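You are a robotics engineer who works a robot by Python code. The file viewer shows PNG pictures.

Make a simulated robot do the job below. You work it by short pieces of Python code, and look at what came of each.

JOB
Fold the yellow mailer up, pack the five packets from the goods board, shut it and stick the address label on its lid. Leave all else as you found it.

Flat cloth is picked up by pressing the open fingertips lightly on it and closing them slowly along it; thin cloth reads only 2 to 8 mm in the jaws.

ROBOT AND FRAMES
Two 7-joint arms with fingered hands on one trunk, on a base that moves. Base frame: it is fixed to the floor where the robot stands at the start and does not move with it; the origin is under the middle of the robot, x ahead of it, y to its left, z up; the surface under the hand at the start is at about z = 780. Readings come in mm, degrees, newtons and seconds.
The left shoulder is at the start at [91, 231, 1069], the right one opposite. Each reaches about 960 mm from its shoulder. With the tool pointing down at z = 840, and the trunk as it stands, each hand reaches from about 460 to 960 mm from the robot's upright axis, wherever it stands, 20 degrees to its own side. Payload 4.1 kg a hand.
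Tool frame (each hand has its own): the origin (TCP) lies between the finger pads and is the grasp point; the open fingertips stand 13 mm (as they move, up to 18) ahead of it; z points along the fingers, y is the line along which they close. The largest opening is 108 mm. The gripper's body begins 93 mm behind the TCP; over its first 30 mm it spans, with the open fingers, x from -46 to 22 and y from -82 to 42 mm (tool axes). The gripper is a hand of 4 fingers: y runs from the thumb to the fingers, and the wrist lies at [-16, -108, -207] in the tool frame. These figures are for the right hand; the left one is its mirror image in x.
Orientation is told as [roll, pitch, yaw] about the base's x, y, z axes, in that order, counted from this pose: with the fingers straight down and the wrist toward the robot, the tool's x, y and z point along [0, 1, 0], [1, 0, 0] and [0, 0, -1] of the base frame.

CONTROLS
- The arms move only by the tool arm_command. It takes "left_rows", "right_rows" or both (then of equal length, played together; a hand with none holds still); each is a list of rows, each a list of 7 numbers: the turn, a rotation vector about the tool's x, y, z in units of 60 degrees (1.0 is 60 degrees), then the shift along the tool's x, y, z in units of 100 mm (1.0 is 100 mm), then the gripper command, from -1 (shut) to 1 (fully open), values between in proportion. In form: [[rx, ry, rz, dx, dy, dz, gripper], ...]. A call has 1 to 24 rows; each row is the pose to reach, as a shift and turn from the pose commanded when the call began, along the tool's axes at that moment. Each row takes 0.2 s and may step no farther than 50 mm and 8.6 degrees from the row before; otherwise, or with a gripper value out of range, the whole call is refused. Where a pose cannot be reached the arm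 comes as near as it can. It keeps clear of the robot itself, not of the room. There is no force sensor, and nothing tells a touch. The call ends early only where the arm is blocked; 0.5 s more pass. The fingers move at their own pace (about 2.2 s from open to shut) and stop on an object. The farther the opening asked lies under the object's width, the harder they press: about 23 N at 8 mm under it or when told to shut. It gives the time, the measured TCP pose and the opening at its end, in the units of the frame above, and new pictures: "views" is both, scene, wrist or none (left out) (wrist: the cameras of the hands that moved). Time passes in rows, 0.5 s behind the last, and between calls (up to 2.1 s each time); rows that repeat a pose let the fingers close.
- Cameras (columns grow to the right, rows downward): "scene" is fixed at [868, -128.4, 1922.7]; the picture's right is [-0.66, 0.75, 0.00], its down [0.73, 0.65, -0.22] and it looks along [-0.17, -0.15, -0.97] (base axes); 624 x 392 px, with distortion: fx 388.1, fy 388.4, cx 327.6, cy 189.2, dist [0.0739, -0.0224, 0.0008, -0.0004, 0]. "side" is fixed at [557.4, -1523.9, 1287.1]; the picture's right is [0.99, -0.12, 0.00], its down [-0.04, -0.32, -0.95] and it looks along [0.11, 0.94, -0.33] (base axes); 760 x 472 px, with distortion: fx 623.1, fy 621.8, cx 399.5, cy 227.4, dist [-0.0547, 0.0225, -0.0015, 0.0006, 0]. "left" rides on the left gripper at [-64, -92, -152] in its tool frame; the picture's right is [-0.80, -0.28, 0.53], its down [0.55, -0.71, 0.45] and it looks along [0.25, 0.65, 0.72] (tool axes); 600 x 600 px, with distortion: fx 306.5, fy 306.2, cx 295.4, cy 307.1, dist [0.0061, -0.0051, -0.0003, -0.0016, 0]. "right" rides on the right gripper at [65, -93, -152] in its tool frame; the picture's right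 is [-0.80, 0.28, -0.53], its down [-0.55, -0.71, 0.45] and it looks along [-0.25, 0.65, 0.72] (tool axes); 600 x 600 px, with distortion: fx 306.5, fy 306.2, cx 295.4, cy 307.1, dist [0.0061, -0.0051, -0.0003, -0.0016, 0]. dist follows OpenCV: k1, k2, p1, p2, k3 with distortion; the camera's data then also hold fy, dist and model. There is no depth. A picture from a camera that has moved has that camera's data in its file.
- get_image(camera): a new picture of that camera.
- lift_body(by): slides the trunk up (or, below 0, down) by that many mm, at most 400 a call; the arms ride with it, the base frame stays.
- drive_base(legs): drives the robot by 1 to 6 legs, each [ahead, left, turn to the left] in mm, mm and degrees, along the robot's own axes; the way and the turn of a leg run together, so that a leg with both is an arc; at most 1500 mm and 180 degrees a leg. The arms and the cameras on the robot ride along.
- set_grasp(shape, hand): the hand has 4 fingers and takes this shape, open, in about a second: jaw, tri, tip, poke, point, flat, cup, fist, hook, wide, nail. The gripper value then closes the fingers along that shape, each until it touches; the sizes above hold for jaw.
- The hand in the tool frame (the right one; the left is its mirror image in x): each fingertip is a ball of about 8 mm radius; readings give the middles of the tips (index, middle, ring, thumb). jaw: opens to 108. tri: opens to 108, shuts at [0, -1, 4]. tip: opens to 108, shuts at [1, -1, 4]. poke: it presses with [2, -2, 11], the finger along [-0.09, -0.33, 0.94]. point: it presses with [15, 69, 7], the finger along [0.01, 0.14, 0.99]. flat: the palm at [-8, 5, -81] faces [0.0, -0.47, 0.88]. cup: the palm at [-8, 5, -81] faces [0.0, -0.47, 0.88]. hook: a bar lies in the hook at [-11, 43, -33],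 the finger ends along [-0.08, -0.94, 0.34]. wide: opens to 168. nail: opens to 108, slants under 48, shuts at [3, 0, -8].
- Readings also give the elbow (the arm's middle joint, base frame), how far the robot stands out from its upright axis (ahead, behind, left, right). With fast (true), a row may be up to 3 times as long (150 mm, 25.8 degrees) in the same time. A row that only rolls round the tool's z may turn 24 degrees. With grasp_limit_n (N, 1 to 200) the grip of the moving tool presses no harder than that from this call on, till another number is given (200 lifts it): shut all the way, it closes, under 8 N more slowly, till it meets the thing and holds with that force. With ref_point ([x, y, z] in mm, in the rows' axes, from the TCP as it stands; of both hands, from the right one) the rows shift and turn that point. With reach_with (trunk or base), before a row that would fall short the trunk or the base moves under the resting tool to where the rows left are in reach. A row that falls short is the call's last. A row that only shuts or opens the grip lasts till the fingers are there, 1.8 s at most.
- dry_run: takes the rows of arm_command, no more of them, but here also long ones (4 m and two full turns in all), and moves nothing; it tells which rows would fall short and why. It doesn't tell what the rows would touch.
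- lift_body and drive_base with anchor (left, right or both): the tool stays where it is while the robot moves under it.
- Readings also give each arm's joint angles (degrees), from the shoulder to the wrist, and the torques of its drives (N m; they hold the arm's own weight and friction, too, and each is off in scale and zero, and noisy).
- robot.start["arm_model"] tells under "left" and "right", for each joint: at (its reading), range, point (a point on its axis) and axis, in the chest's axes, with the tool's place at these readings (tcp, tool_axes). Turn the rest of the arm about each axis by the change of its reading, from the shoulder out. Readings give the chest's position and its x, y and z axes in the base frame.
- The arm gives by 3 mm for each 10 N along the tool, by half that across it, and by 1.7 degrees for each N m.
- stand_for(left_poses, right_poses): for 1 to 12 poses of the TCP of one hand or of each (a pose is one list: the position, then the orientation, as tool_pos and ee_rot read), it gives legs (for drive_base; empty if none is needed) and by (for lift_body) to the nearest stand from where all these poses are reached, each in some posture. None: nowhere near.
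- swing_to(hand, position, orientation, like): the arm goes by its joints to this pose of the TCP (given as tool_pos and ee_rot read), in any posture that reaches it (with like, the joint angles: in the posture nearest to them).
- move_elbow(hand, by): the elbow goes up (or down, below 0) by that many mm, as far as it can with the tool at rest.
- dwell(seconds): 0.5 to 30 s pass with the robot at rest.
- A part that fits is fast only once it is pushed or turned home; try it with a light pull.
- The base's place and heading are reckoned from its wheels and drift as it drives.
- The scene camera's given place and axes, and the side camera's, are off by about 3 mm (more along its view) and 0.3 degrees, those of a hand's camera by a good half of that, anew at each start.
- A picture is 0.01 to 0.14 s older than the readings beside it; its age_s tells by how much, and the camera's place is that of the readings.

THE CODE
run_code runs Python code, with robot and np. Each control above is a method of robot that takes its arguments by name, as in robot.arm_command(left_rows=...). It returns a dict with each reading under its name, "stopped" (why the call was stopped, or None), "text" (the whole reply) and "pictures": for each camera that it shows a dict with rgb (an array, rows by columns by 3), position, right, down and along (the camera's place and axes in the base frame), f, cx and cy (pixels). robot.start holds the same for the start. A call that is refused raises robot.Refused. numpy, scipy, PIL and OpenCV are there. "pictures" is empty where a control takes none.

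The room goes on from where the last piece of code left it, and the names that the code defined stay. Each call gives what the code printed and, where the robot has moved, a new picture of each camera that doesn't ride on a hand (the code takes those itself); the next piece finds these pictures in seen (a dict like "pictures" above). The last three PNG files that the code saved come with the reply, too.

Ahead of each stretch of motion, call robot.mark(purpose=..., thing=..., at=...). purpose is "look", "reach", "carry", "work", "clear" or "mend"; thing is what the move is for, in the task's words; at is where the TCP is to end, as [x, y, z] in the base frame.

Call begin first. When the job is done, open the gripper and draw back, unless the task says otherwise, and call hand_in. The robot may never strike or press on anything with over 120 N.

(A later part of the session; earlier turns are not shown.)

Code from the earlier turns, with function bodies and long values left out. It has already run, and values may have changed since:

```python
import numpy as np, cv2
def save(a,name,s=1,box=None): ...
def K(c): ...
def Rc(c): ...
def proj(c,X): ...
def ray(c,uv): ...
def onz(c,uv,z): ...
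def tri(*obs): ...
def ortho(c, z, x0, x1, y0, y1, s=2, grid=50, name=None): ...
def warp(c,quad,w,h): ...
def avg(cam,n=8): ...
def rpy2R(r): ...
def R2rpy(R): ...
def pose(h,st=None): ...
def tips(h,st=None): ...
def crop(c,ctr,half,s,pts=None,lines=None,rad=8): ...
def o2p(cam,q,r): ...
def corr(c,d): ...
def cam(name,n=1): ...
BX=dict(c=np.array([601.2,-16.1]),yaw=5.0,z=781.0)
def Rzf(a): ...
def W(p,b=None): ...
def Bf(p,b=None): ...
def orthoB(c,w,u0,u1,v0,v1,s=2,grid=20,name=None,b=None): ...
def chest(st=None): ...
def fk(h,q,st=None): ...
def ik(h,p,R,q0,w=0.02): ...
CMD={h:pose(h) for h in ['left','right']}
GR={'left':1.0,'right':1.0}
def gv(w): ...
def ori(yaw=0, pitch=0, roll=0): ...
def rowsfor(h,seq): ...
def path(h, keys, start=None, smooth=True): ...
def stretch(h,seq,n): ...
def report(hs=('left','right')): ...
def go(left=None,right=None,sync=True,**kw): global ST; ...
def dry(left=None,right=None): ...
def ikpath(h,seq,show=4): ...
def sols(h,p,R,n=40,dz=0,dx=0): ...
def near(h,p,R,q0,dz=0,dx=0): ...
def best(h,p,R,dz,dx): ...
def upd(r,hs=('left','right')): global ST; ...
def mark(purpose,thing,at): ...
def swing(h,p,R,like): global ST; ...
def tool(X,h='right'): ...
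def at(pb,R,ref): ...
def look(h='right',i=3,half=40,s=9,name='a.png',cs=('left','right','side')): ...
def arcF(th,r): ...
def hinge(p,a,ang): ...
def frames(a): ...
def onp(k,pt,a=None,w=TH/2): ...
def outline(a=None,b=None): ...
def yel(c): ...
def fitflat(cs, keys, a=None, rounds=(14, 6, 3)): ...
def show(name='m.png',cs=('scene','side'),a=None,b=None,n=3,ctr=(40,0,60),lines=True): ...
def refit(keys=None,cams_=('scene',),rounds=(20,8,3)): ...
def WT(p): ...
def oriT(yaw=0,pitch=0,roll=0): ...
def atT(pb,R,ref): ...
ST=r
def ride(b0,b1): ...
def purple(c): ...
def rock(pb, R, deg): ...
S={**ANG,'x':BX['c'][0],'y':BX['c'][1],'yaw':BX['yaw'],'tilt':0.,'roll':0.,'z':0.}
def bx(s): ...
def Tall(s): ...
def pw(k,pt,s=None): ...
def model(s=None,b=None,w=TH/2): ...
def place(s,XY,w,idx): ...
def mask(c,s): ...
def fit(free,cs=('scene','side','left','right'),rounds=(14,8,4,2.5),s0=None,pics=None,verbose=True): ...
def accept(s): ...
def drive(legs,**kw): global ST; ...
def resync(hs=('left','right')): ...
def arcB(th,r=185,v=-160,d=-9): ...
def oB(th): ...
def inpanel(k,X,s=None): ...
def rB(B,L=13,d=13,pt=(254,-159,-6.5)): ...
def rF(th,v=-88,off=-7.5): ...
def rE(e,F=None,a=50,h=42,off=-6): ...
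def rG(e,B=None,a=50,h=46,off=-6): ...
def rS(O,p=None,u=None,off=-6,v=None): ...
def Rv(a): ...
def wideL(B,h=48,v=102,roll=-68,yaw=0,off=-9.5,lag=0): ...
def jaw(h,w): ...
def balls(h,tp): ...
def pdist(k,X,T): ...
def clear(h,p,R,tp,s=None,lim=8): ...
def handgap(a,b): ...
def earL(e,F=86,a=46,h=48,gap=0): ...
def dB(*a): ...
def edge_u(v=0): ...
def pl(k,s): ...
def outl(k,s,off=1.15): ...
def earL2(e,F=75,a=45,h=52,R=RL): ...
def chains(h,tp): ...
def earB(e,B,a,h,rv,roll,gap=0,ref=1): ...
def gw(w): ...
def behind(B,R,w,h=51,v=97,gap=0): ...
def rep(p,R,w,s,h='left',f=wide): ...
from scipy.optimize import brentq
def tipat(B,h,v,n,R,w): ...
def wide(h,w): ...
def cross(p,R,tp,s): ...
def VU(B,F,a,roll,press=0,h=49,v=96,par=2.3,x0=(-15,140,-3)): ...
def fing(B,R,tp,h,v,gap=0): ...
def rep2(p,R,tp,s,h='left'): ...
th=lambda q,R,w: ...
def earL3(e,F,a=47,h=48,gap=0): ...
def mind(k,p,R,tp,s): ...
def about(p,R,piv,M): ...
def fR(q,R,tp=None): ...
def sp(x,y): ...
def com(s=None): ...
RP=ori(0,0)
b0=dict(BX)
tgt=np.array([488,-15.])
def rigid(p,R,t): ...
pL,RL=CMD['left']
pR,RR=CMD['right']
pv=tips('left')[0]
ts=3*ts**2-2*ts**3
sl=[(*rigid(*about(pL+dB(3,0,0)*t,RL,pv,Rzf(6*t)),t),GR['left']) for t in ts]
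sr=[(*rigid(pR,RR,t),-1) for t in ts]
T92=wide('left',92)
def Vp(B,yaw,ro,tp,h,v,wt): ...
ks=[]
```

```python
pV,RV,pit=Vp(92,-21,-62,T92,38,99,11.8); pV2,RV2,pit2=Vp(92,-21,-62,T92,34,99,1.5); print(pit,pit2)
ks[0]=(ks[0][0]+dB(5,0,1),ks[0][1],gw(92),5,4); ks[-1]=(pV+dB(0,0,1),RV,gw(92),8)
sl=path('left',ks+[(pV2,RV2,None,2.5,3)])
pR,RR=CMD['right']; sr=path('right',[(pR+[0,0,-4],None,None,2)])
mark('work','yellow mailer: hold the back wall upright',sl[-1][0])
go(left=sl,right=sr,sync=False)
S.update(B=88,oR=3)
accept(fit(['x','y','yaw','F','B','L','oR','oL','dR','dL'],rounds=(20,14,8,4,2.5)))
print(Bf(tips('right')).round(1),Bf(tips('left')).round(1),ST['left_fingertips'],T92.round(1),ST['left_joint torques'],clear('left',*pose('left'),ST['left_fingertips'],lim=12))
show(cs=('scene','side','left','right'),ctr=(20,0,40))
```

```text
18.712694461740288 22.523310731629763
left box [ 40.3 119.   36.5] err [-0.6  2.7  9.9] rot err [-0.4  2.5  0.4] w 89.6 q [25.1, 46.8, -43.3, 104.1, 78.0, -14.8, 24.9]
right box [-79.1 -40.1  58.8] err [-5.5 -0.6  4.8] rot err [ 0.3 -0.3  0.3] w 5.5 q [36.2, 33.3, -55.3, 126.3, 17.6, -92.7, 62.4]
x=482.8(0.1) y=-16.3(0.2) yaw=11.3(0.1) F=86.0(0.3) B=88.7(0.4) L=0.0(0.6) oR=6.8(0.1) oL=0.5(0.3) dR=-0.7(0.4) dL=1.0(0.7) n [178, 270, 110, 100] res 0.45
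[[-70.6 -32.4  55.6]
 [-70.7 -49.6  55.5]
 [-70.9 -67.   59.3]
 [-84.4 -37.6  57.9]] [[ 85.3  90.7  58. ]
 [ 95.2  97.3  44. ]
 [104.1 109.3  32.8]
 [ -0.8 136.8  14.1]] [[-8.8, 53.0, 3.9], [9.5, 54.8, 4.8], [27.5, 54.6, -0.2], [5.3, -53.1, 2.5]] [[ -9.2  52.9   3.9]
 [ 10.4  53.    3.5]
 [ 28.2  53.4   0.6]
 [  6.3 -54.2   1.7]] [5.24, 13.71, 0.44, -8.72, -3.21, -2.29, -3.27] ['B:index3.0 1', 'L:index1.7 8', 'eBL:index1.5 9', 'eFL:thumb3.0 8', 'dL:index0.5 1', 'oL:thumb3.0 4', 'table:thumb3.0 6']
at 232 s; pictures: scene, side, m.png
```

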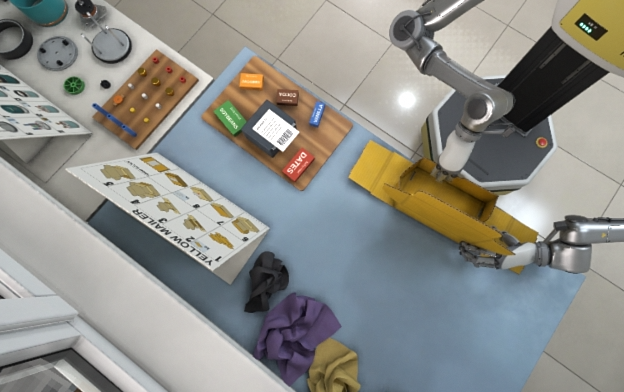

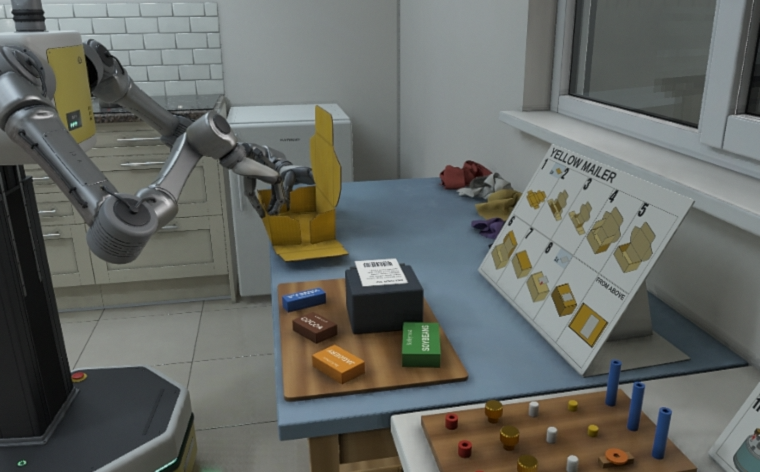

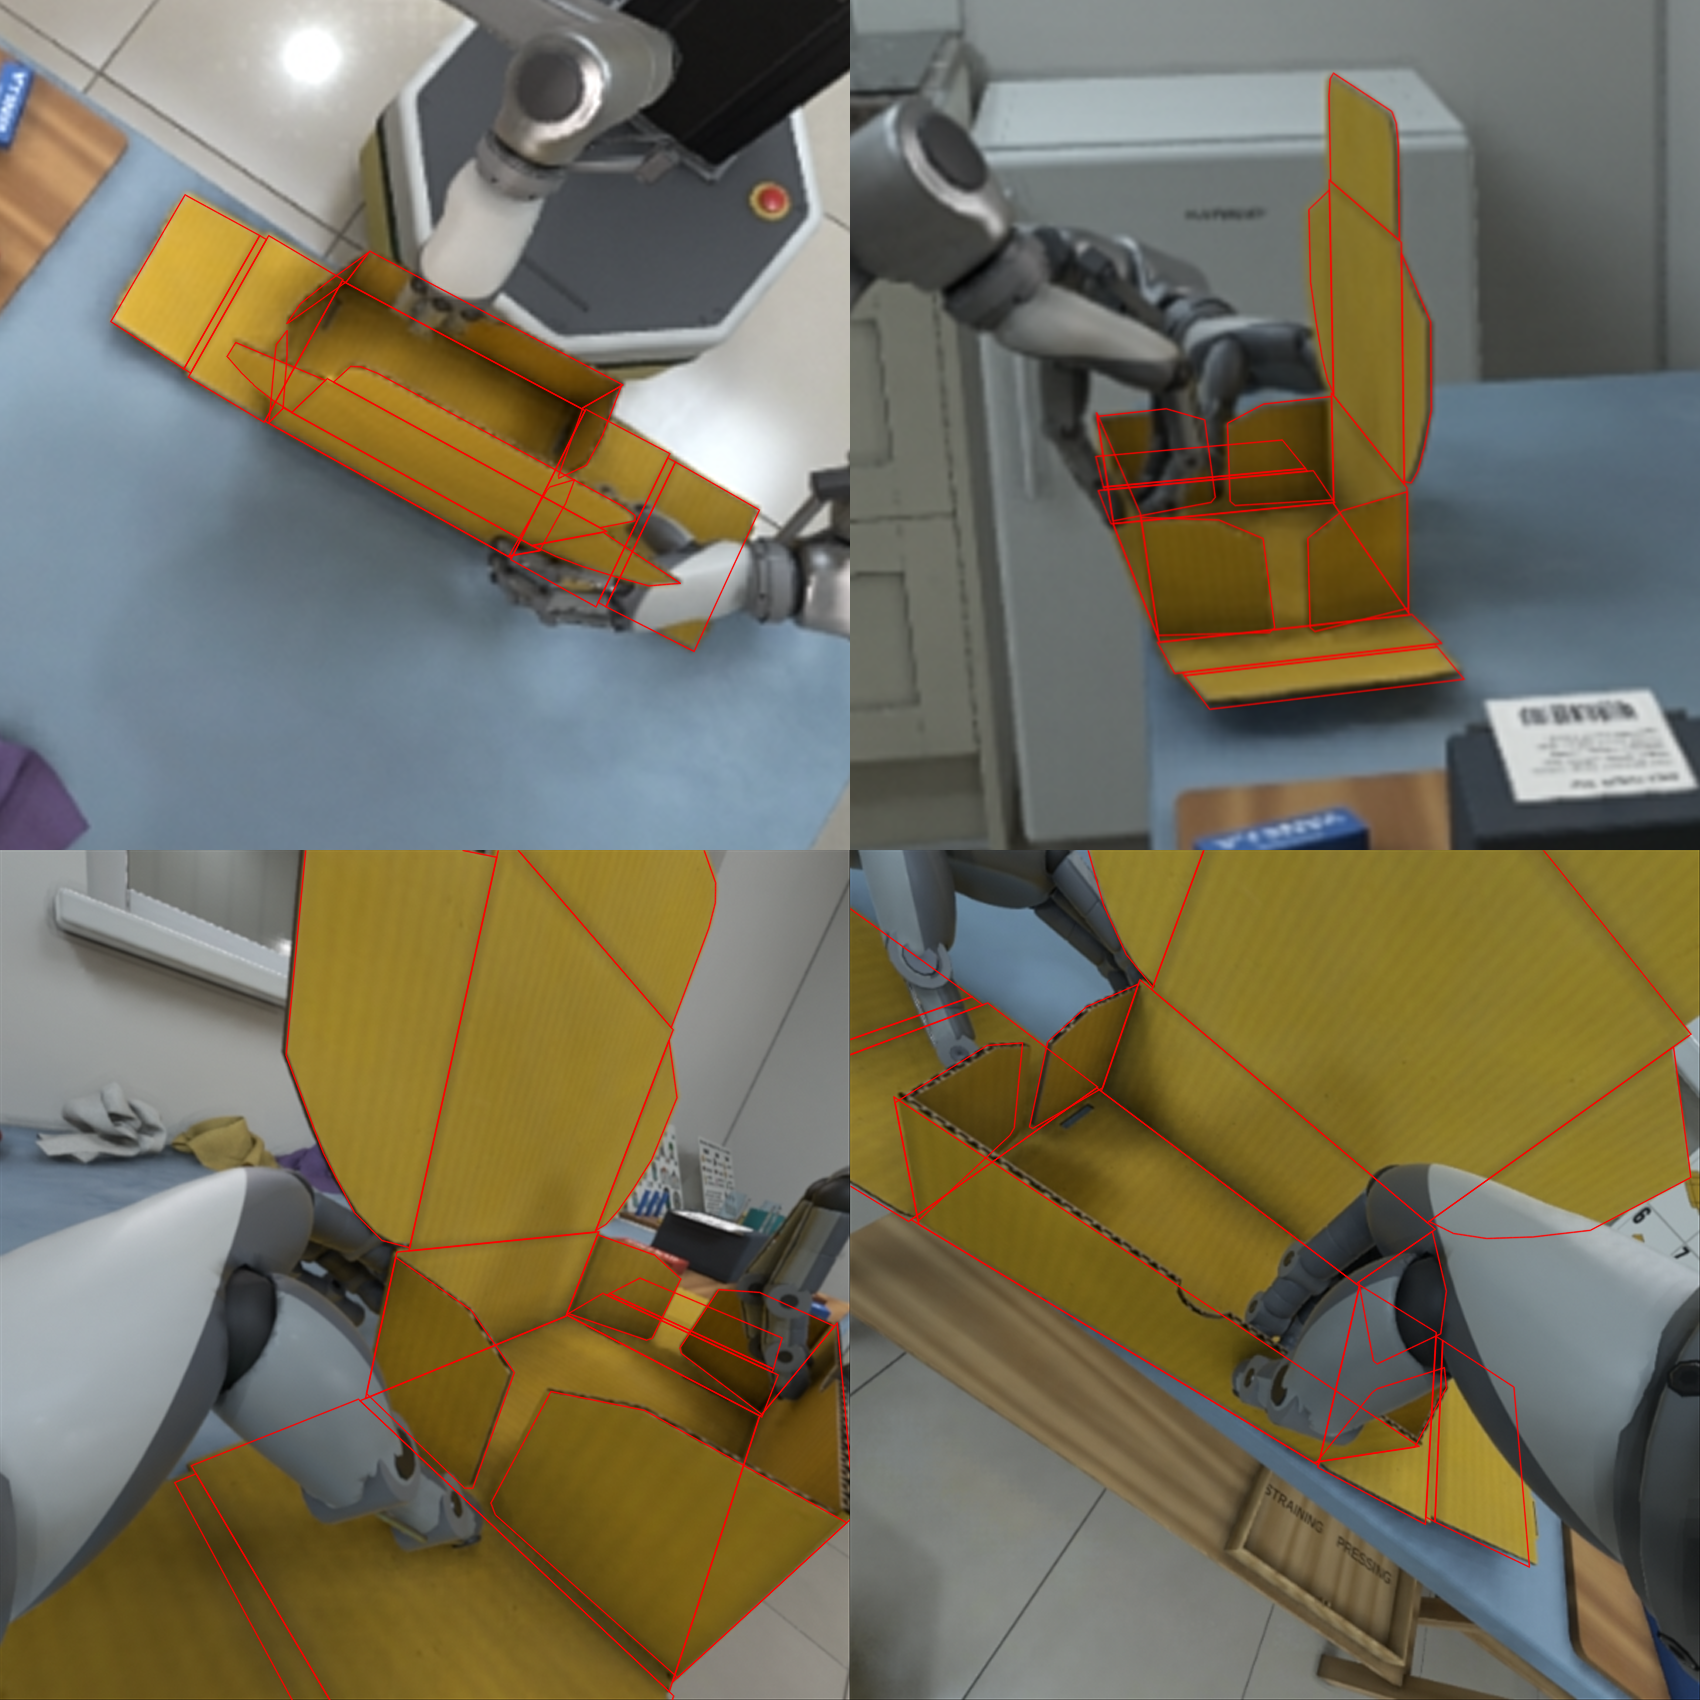

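```python
UE=edge_u()
pL,RL=CMD['left']; sl=path('left',[(pL+[0,0,4.5],None,None,2.5)])
pR,RR=CMD['right']; RE=ori(82,12); J62=jaw('right',62)
ks=[(pR+dB(-3,0,3),None,gv(18),5,2),(pR+dB(-4,0,8),None,gv(40),5,2),(pR+dB(-4,0,50),ori(8,0),gv(56),20),(fR((-20,-70,116),ori(40,2)),ori(40,2),gv(62),26),(fR((0,-155,112),ori(74,8)),ori(74,8),gv(62),28)]
sr=path('right',ks)
for a in sr: rep2(a[0],a[1],jaw('right',54*(a[2]+1)),{},'right')
mark('reach','yellow mailer: right ears',sr[-1][0])
go(left=sl,right=sr,sync=False)
accept(fit(['x','y','yaw','F','B','L','oR','oL','dR','dL'],rounds=(14,8,4,2.5)))
print(Bf(tips('right')).round(1),Bf(tips('left')).round(1),ST['left_joint torques'])
show(cs=('scene','side','left','right'),ctr=(20,0,40))
```

```text
[-74. -40.  55.] [[-62.0, -31.0, 52.0], [-62.0, -50.0, 51.0], [-61.0, -68.0, 55.0], [-87.0, -39.0, 53.0]] ['F:thumb3.0 1'] gap 159
[-76. -40.  57.] [[-59.0, -30.0, 53.0], [-59.0, -50.0, 53.0], [-58.0, -68.0, 57.0], [-93.0, -40.0, 54.0]] ['F:thumb3.0 6'] gap 158
[-76. -40.  59.] [[-54.0, -30.0, 55.0], [-54.0, -50.0, 55.0], [-54.0, -68.0, 59.0], [-99.0, -41.0, 57.0]] [] gap 157
[-77. -40.  62.] [[-49.0, -30.0, 58.0], [-49.0, -50.0, 58.0], [-49.0, -68.0, 62.0], [-105.0, -42.0, 59.0]] [] gap 156
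[-77. -40.  81.] [[-46.0, -28.0, 77.0], [-44.0, -48.0, 77.0], [-43.0, -66.0, 80.0], [-108.0, -44.0, 78.0]] [] gap 156
[-77. -40. 100.] [[-43.0, -26.0, 97.0], [-40.0, -45.0, 96.0], [-38.0, -63.0, 100.0], [-111.0, -47.0, 98.0]] [] gap 158
[-73. -49. 107.] [[-40.0, -31.0, 103.0], [-35.0, -50.0, 103.0], [-30.0, -68.0, 107.0], [-107.0, -61.0, 104.0]] [] gap 161
[-68. -60. 110.] [[-37.0, -38.0, 107.0], [-30.0, -56.0, 107.0], [-23.0, -73.0, 111.0], [-101.0, -77.0, 108.0]] [] gap 165
[-63. -71. 114.] [[-35.0, -45.0, 111.0], [-25.0, -62.0, 111.0], [-16.0, -78.0, 114.0], [-95.0, -93.0, 111.0]] [] gap 170
[-59. -82. 117.] [[-33.0, -52.0, 114.0], [-21.0, -67.0, 114.0], [-11.0, -82.0, 118.0], [-87.0, -108.0, 114.0]] [] gap 175
[ -52. -100.  118.] [[-31.0, -67.0, 116.0], [-17.0, -80.0, 115.0], [-4.0, -94.0, 119.0], [-77.0, -130.0, 114.0]] [] gap 185
[ -44. -123.  116.] [[-27.0, -86.0, 115.0], [-12.0, -98.0, 115.0], [2.0, -110.0, 118.0], [-65.0, -155.0, 111.0]] [] gap 199
[ -36. -145.  114.] [[-24.0, -107.0, 114.0], [-7.0, -117.0, 114.0], [8.0, -126.0, 117.0], [-53.0, -180.0, 108.0]] [] gap 214
[ -29. -167.  112.] [[-21.0, -128.0, 113.0], [-4.0, -136.0, 113.0], [13.0, -143.0, 117.0], [-41.0, -204.0, 106.0]] [] gap 231
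[ -21. -190.  110.] [[-19.0, -150.0, 112.0], [0.0, -155.0, 112.0], [17.0, -161.0, 116.0], [-28.0, -228.0, 103.0]] [] gap 247
left box [ 45.5 117.7  34.7] err [1.4 3.2 3.6] rot err [-0.   0.5  0.1] w 87.5 q [25.1, 47.3, -43.4, 104.5, 79.7, -13.6, 21.4]
right box [ -23.6 -192.4  113.1] err [-2.9 -2.6  2.6] rot err [ 0.3 -0.1  0.1] w 60.0 q [45.6, 55.1, -36.2, 99.8, 102.2, -69.6, -45.2]
x=483.1(0.1) y=-17.7(0.2) yaw=11.3(0.0) F=83.7(0.3) B=88.5(0.4) L=-2.0(0.6) oR=8.7(0.1) oL=0.7(0.3) dR=-2.0(0.6) dL=-1.8(0.6) n [170, 284, 93, 236] res 0.55
[[ -21.7 -150.9  114.4]
 [  -3.6 -157.1  114.4]
 [  13.1 -161.1  119.3]
 [ -30.4 -228.6  104.5]] [[ 86.   93.5  56.9]
 [ 94.3 101.1  43.1]
 [ 99.  114.1  30.3]
 [  8.2 135.   12.6]] [11.67, 8.61, 1.79, 2.52, -0.46, -1.25, -1.31]
at 235 s; pictures: scene, side, m.png
```

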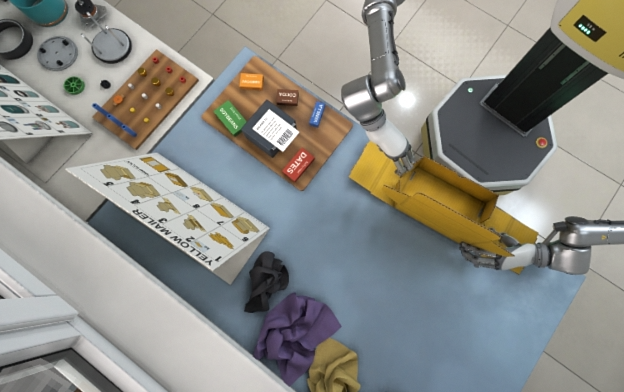

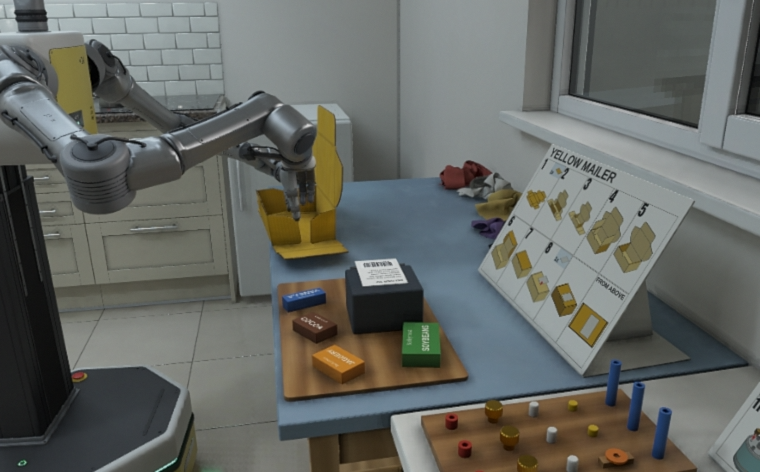

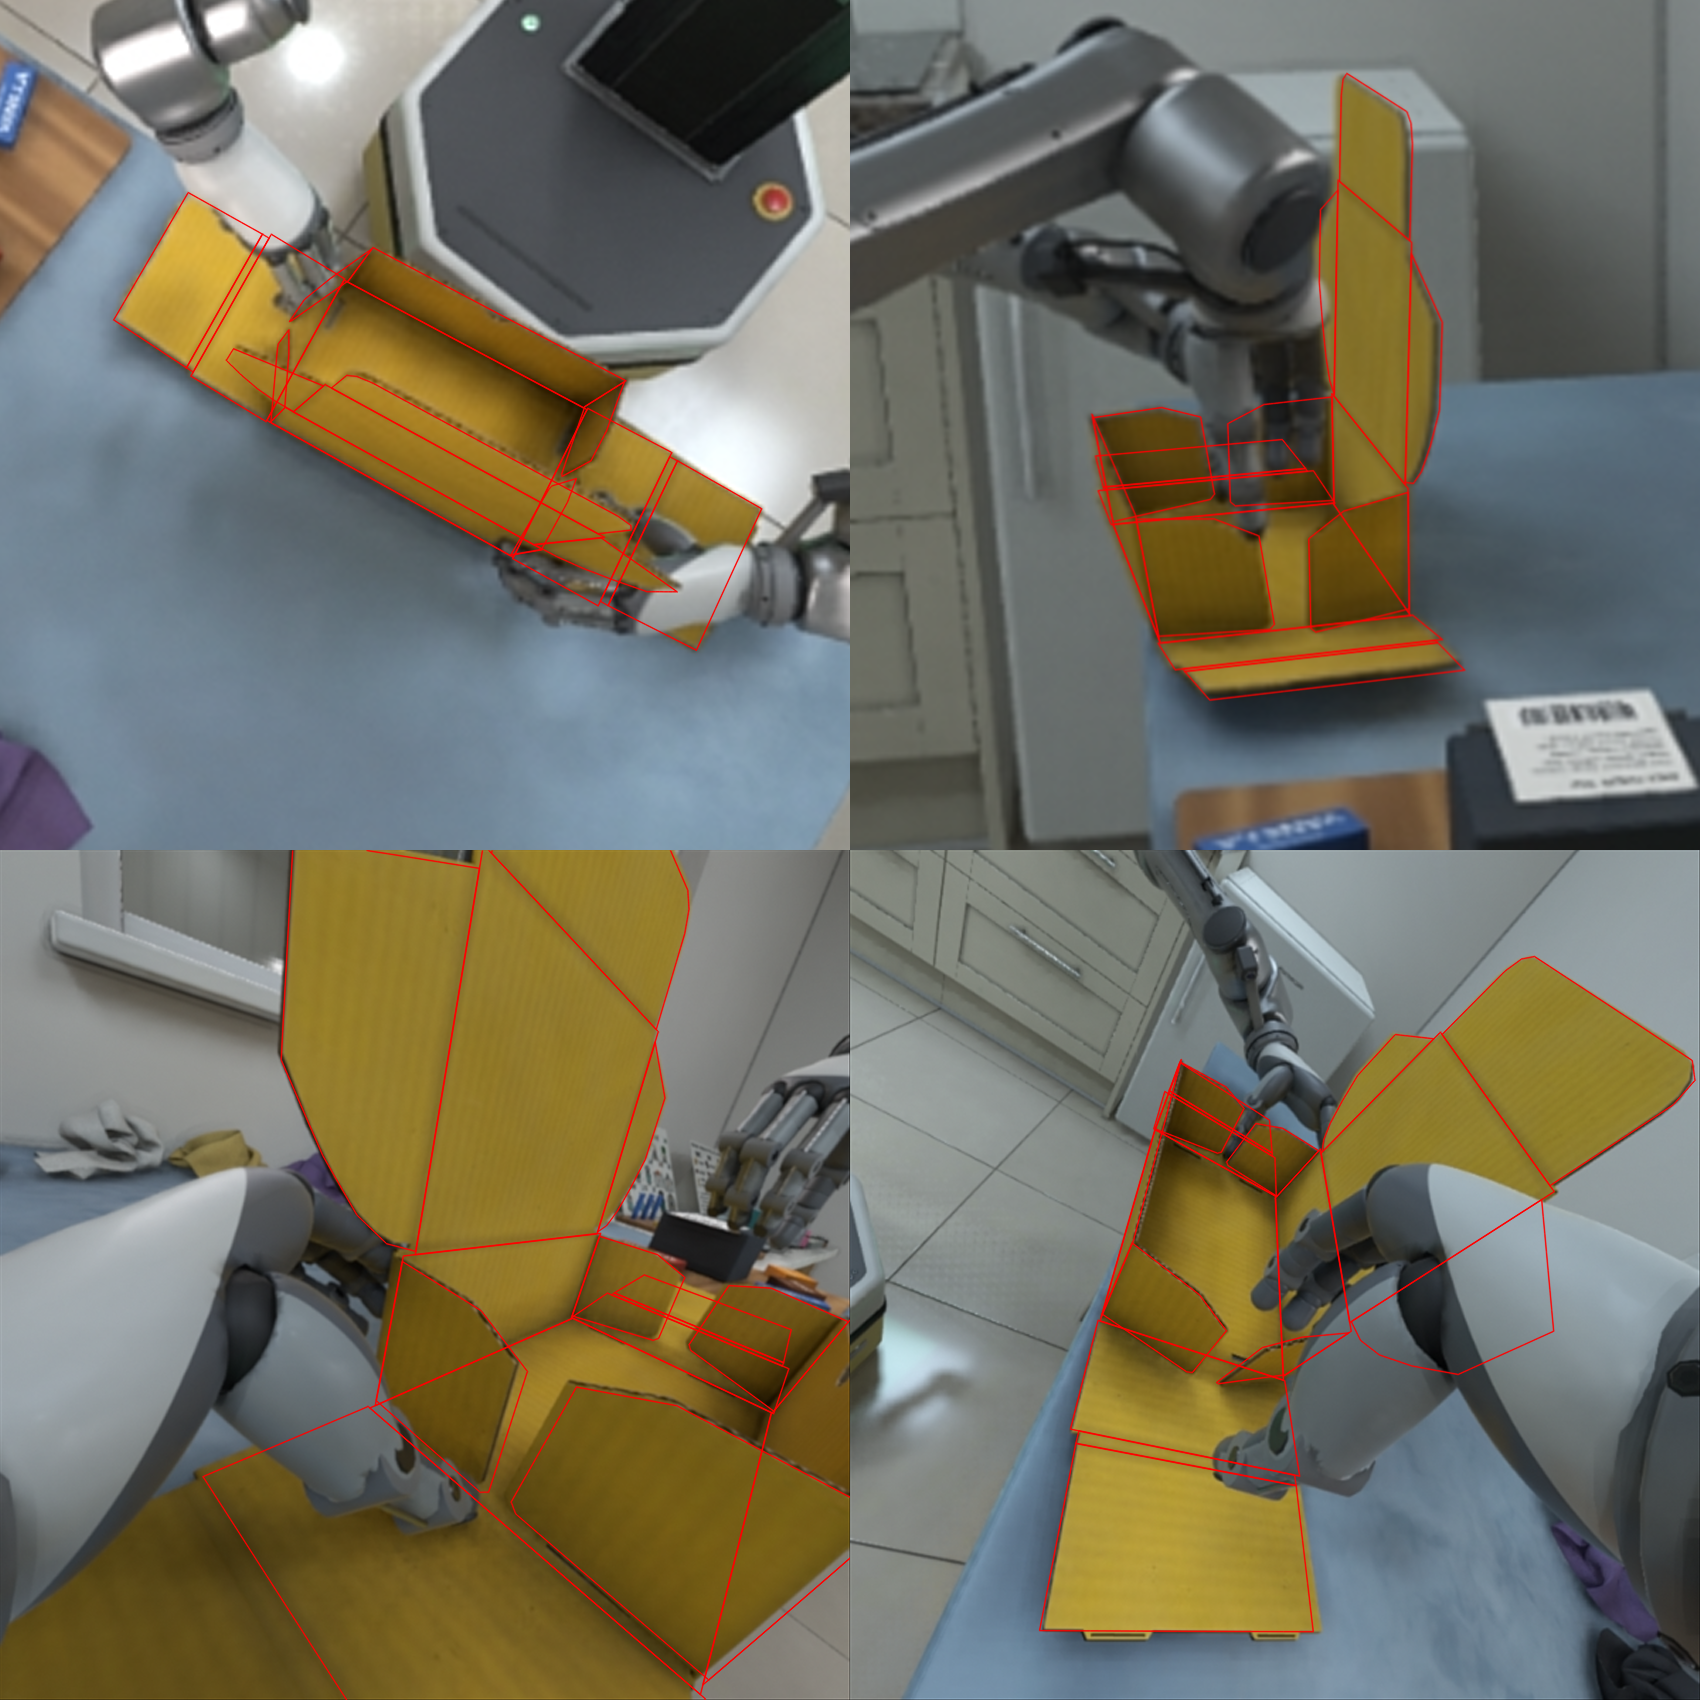

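```python
RE=ori(86,12)
def vpush(e):
    for v in np.arange(-160,-70,1.):
        c=clear('right',fR((-1,v,42),RE),RE,J62,{'eFR':e,'eBR':e},0)
        if c: return v,c
print([vpush(e) for e in (66,90,112)])
v1=vpush(114)[0]
ks=[(fR((-1,-168,78),RE),RE,None,22),(fR((-1,-162,46),RE),RE,None,18),(fR((-1,-146,42),RE),RE,None,12),(fR((-1,v1,42),RE),RE,None,10),(fR((-1,v1,42),RE),RE,None,10,5),(fR((-1,-150,48),RE),RE,None,12),(fR((-1,-166,62),RE),RE,None,18)]
sr=path('right',ks)
mark('work','yellow mailer: turn the right ears in',fR((-1,v1,42),RE))
go(right=sr)
accept(fit(['x','y','yaw','F','B','L','oR','oL','dR','dL'],rounds=(14,8,4,2.5)))
print(Bf(tips('right')).round(1),Bf(tips('left')).round(1),ST['left_joint torques'])
S.update(eFR=85,eBR=85)
show(cs=('scene','side','left','right'),ctr=(20,0,40))
```

```text
[(np.float64(-160.0), ['iR:thumb3.0 -1']), (np.float64(-160.0), ['iR:thumb3.0 -1']), (np.float64(-160.0), ['iR:thumb3.0 -1'])]
left box [ 45.6 118.8  34.8] err [1.3 2.9 3.7] rot err [-0.   0.5  0.1] w 87.9 q [25.1, 47.3, -43.4, 104.6, 79.5, -13.7, 21.6]
right box [ -14.8 -206.6   58.4] err [-0.9 -2.4  0.7] rot err [-0.3 -0.   0.1] w 60.1 q [46.3, 48.8, -36.5, 83.6, 109.0, -78.5, -67.6]
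x=482.1(0.1) y=-17.0(0.3) yaw=11.1(0.1) F=86.4(0.2) B=85.9(0.4) L=1.3(0.6) oR=8.4(0.1) oL=0.2(0.5) dR=-1.0(0.5) dL=-0.7(0.5) n [152, 259, 103, 213] res 0.51
[[ -19.6 -168.2   62.1]
 [  -0.6 -170.4   62. ]
 [  16.5 -171.    66.9]
 [ -11.7 -245.2   47.6]] [[ 86.4  92.6  57. ]
 [ 94.7 100.2  43.2]
 [ 99.3 113.3  30.4]
 [  8.5 133.8  12.7]] [11.29, 8.23, 1.98, 2.28, -0.74, -1.15, -1.35]
at 239 s; pictures: scene, side, m.png
```

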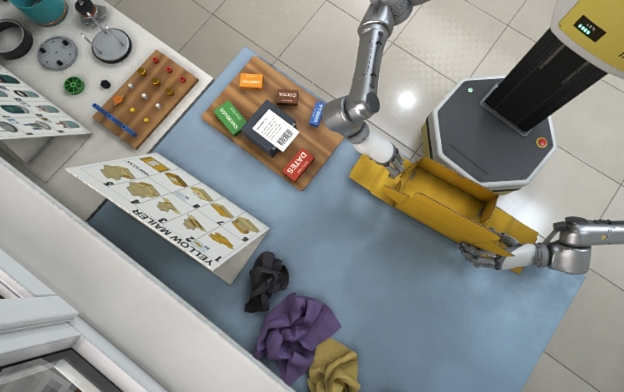

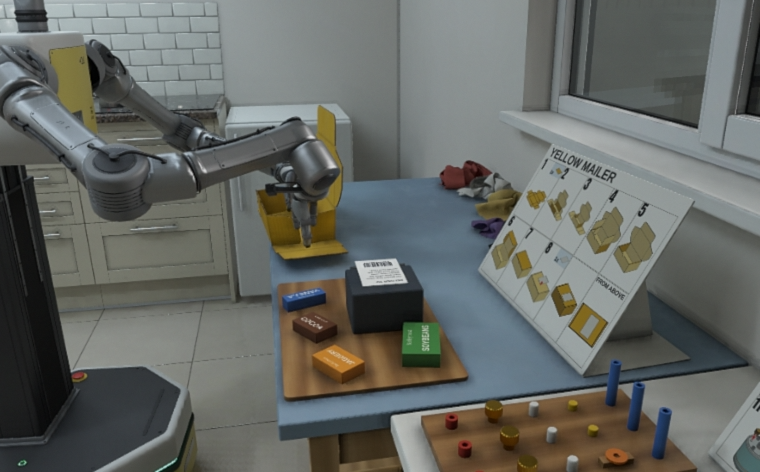

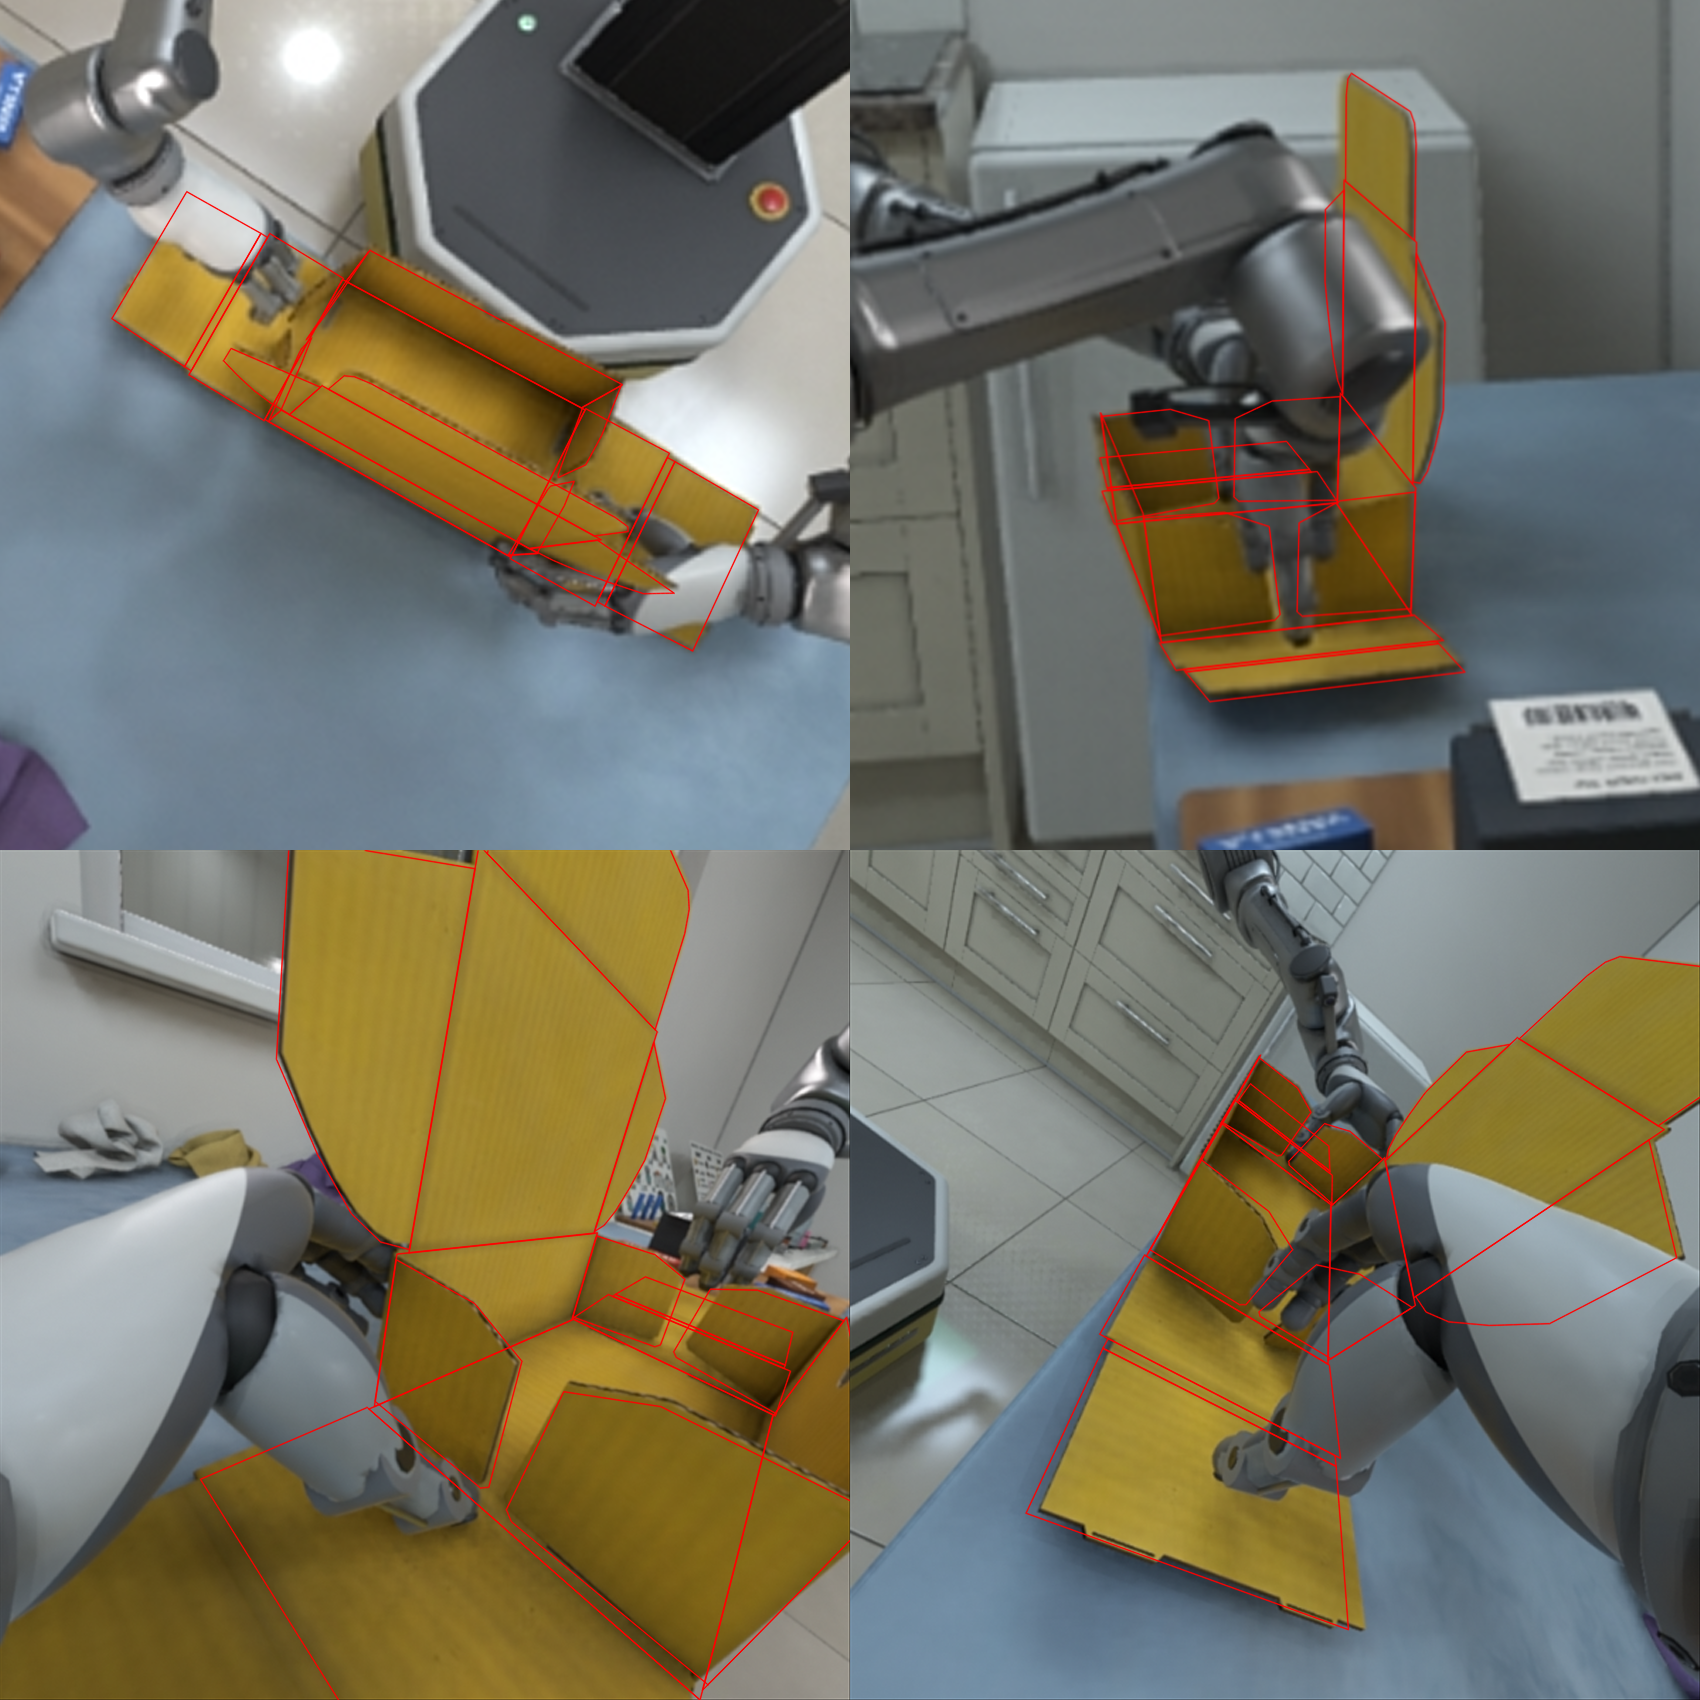

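```python
import inspect
S['eFR']=66; S['eBR']=67
show('m.png',cs=('scene','side','left','right'))
c=cam('scene',3); save(c['rgb'],'a.png',2)
c=cam('side',3); save(c['rgb'],'b.png',2)
report()
```

```text
left box [ 46.  118.1  34.8] err [1.3 2.9 3.7] rot err [-0.   0.5  0.1] w 87.9 q [25.1, 47.3, -43.4, 104.6, 79.5, -13.7, 21.6]
right box [ -13.2 -207.6   58.4] err [-0.9 -2.4  0.7] rot err [-0.3 -0.   0.1] w 60.1 q [46.3, 48.8, -36.5, 83.6, 109.0, -78.5, -67.6]
at 239 s; pictures: m.png, a.png, b.png
```

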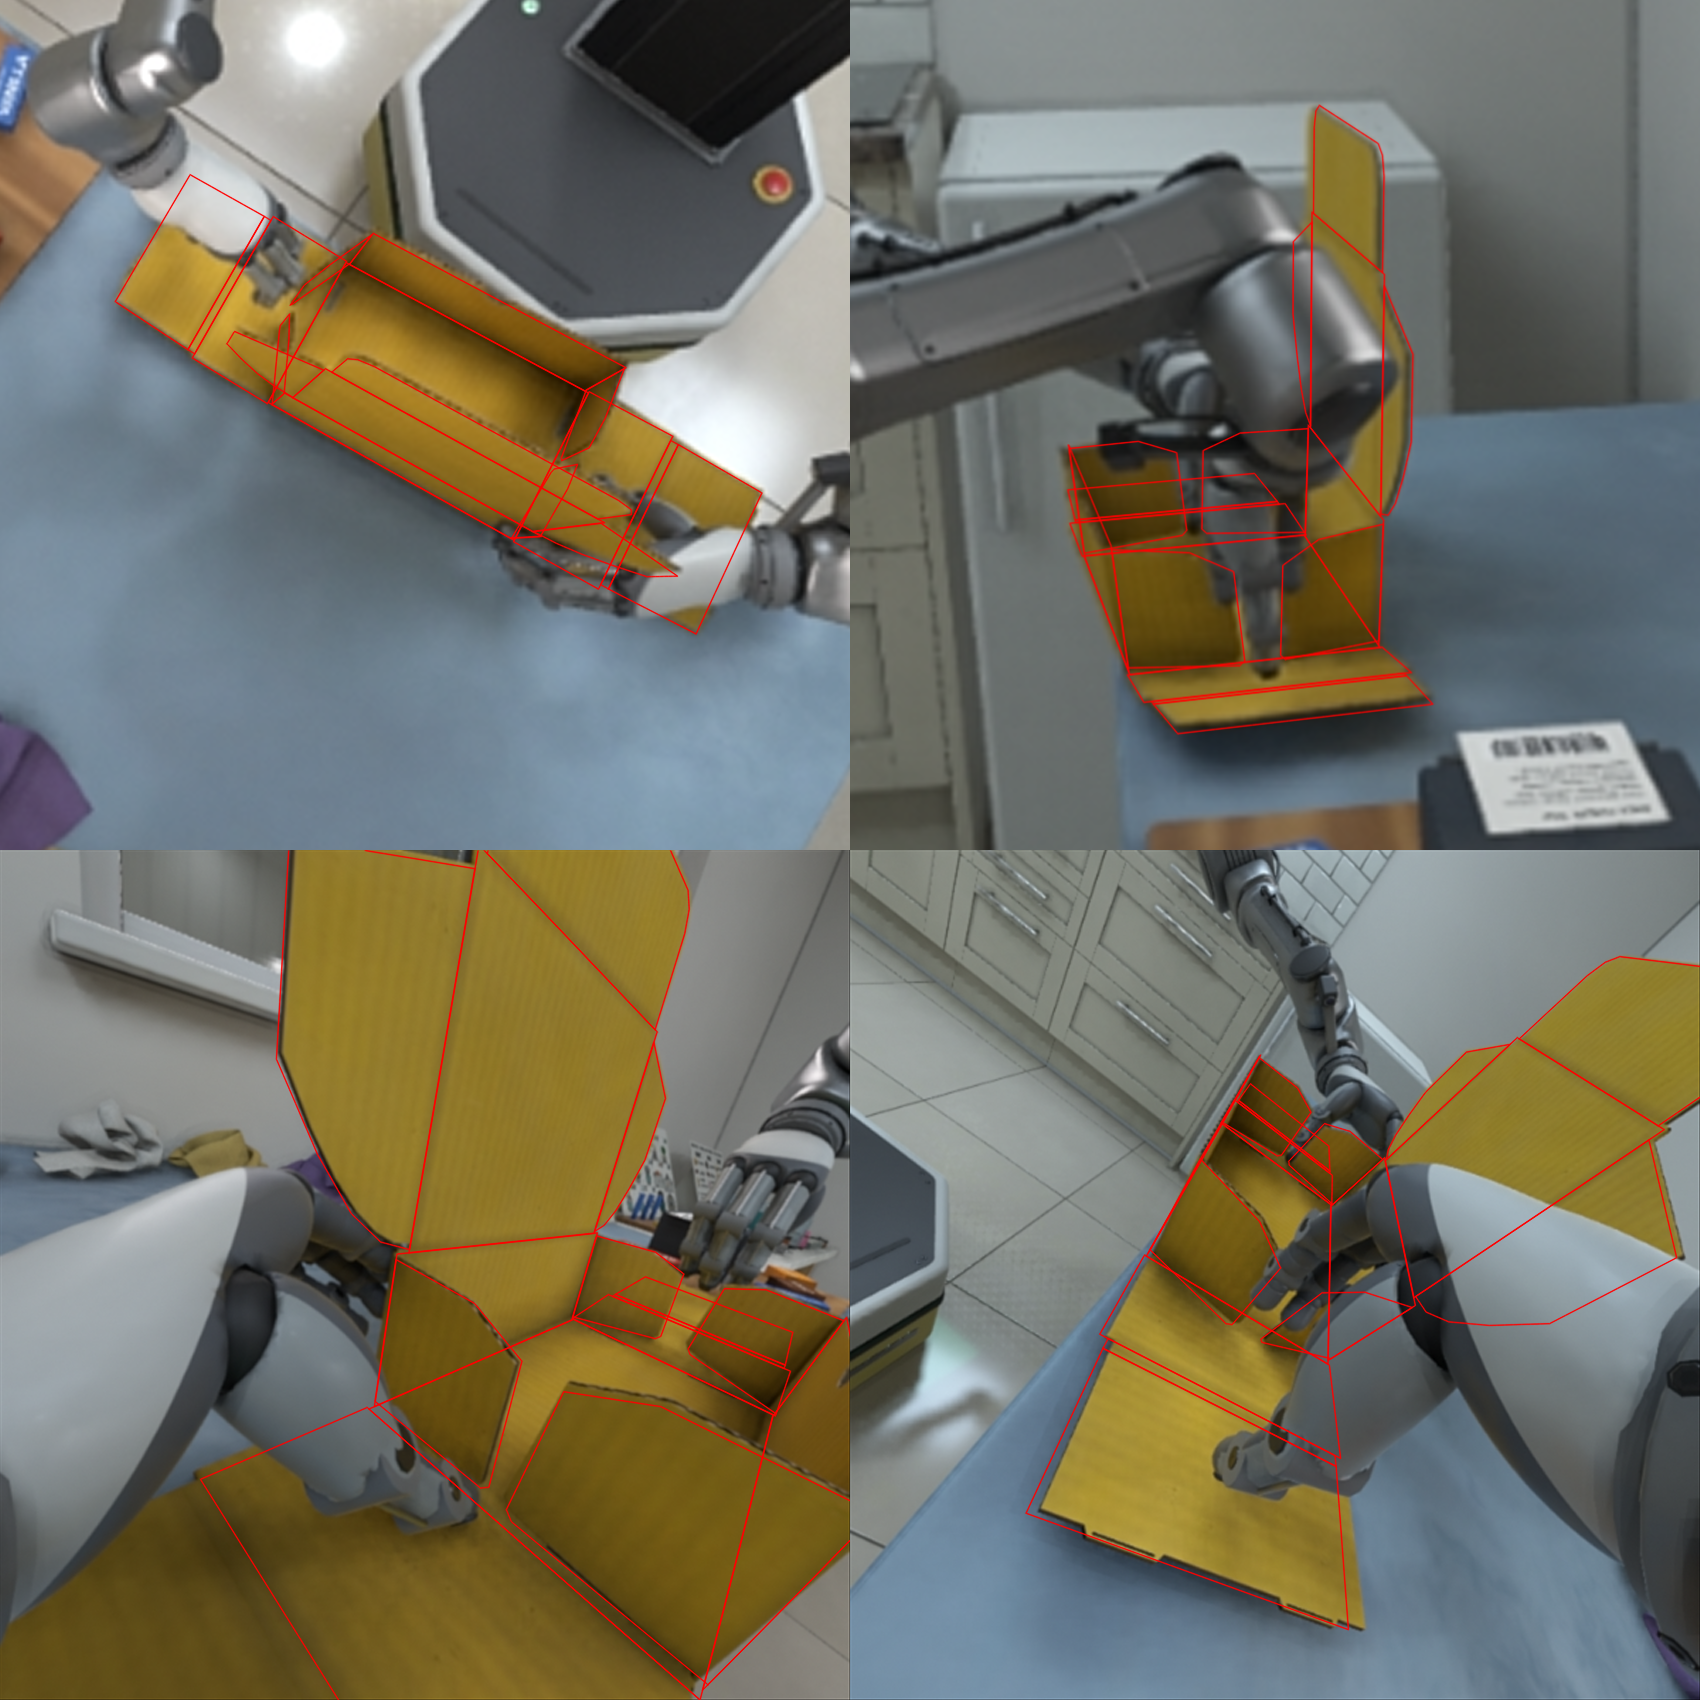

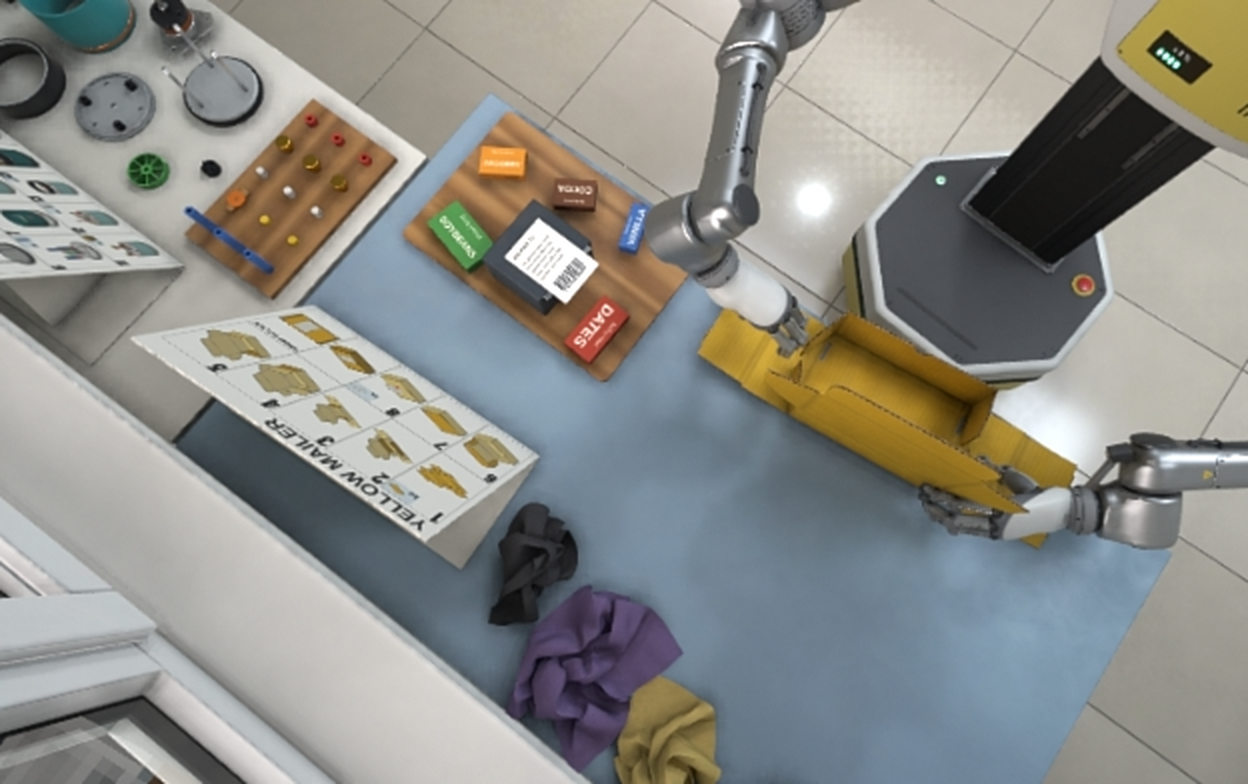

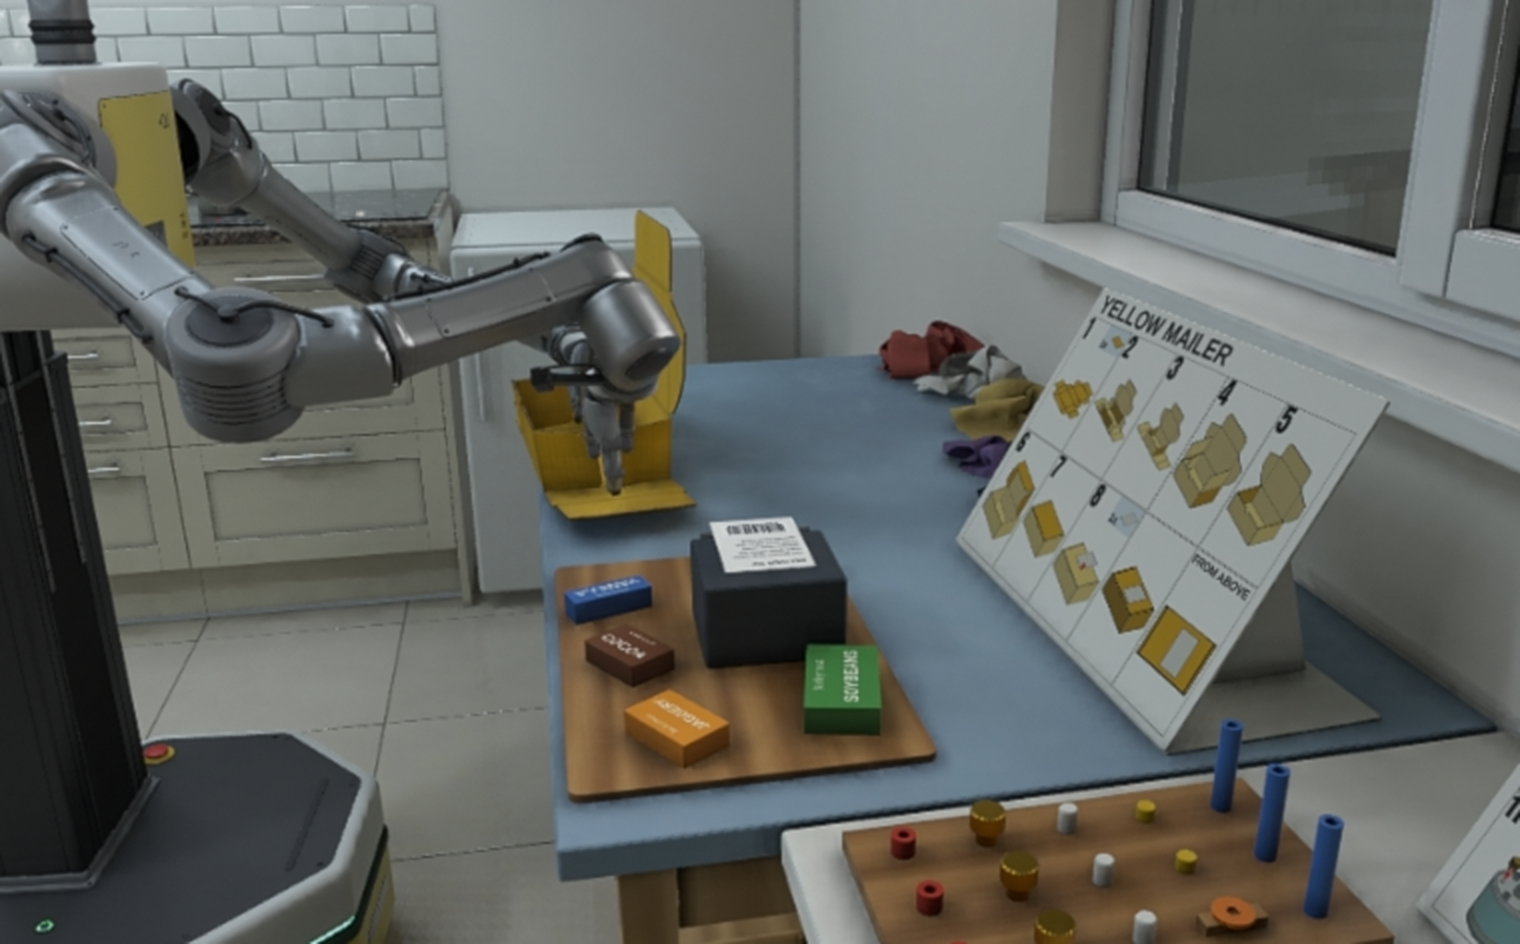

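View /tmp/m.png

```text
The path /tmp/m.png does not exist. Please provide a valid path.
```

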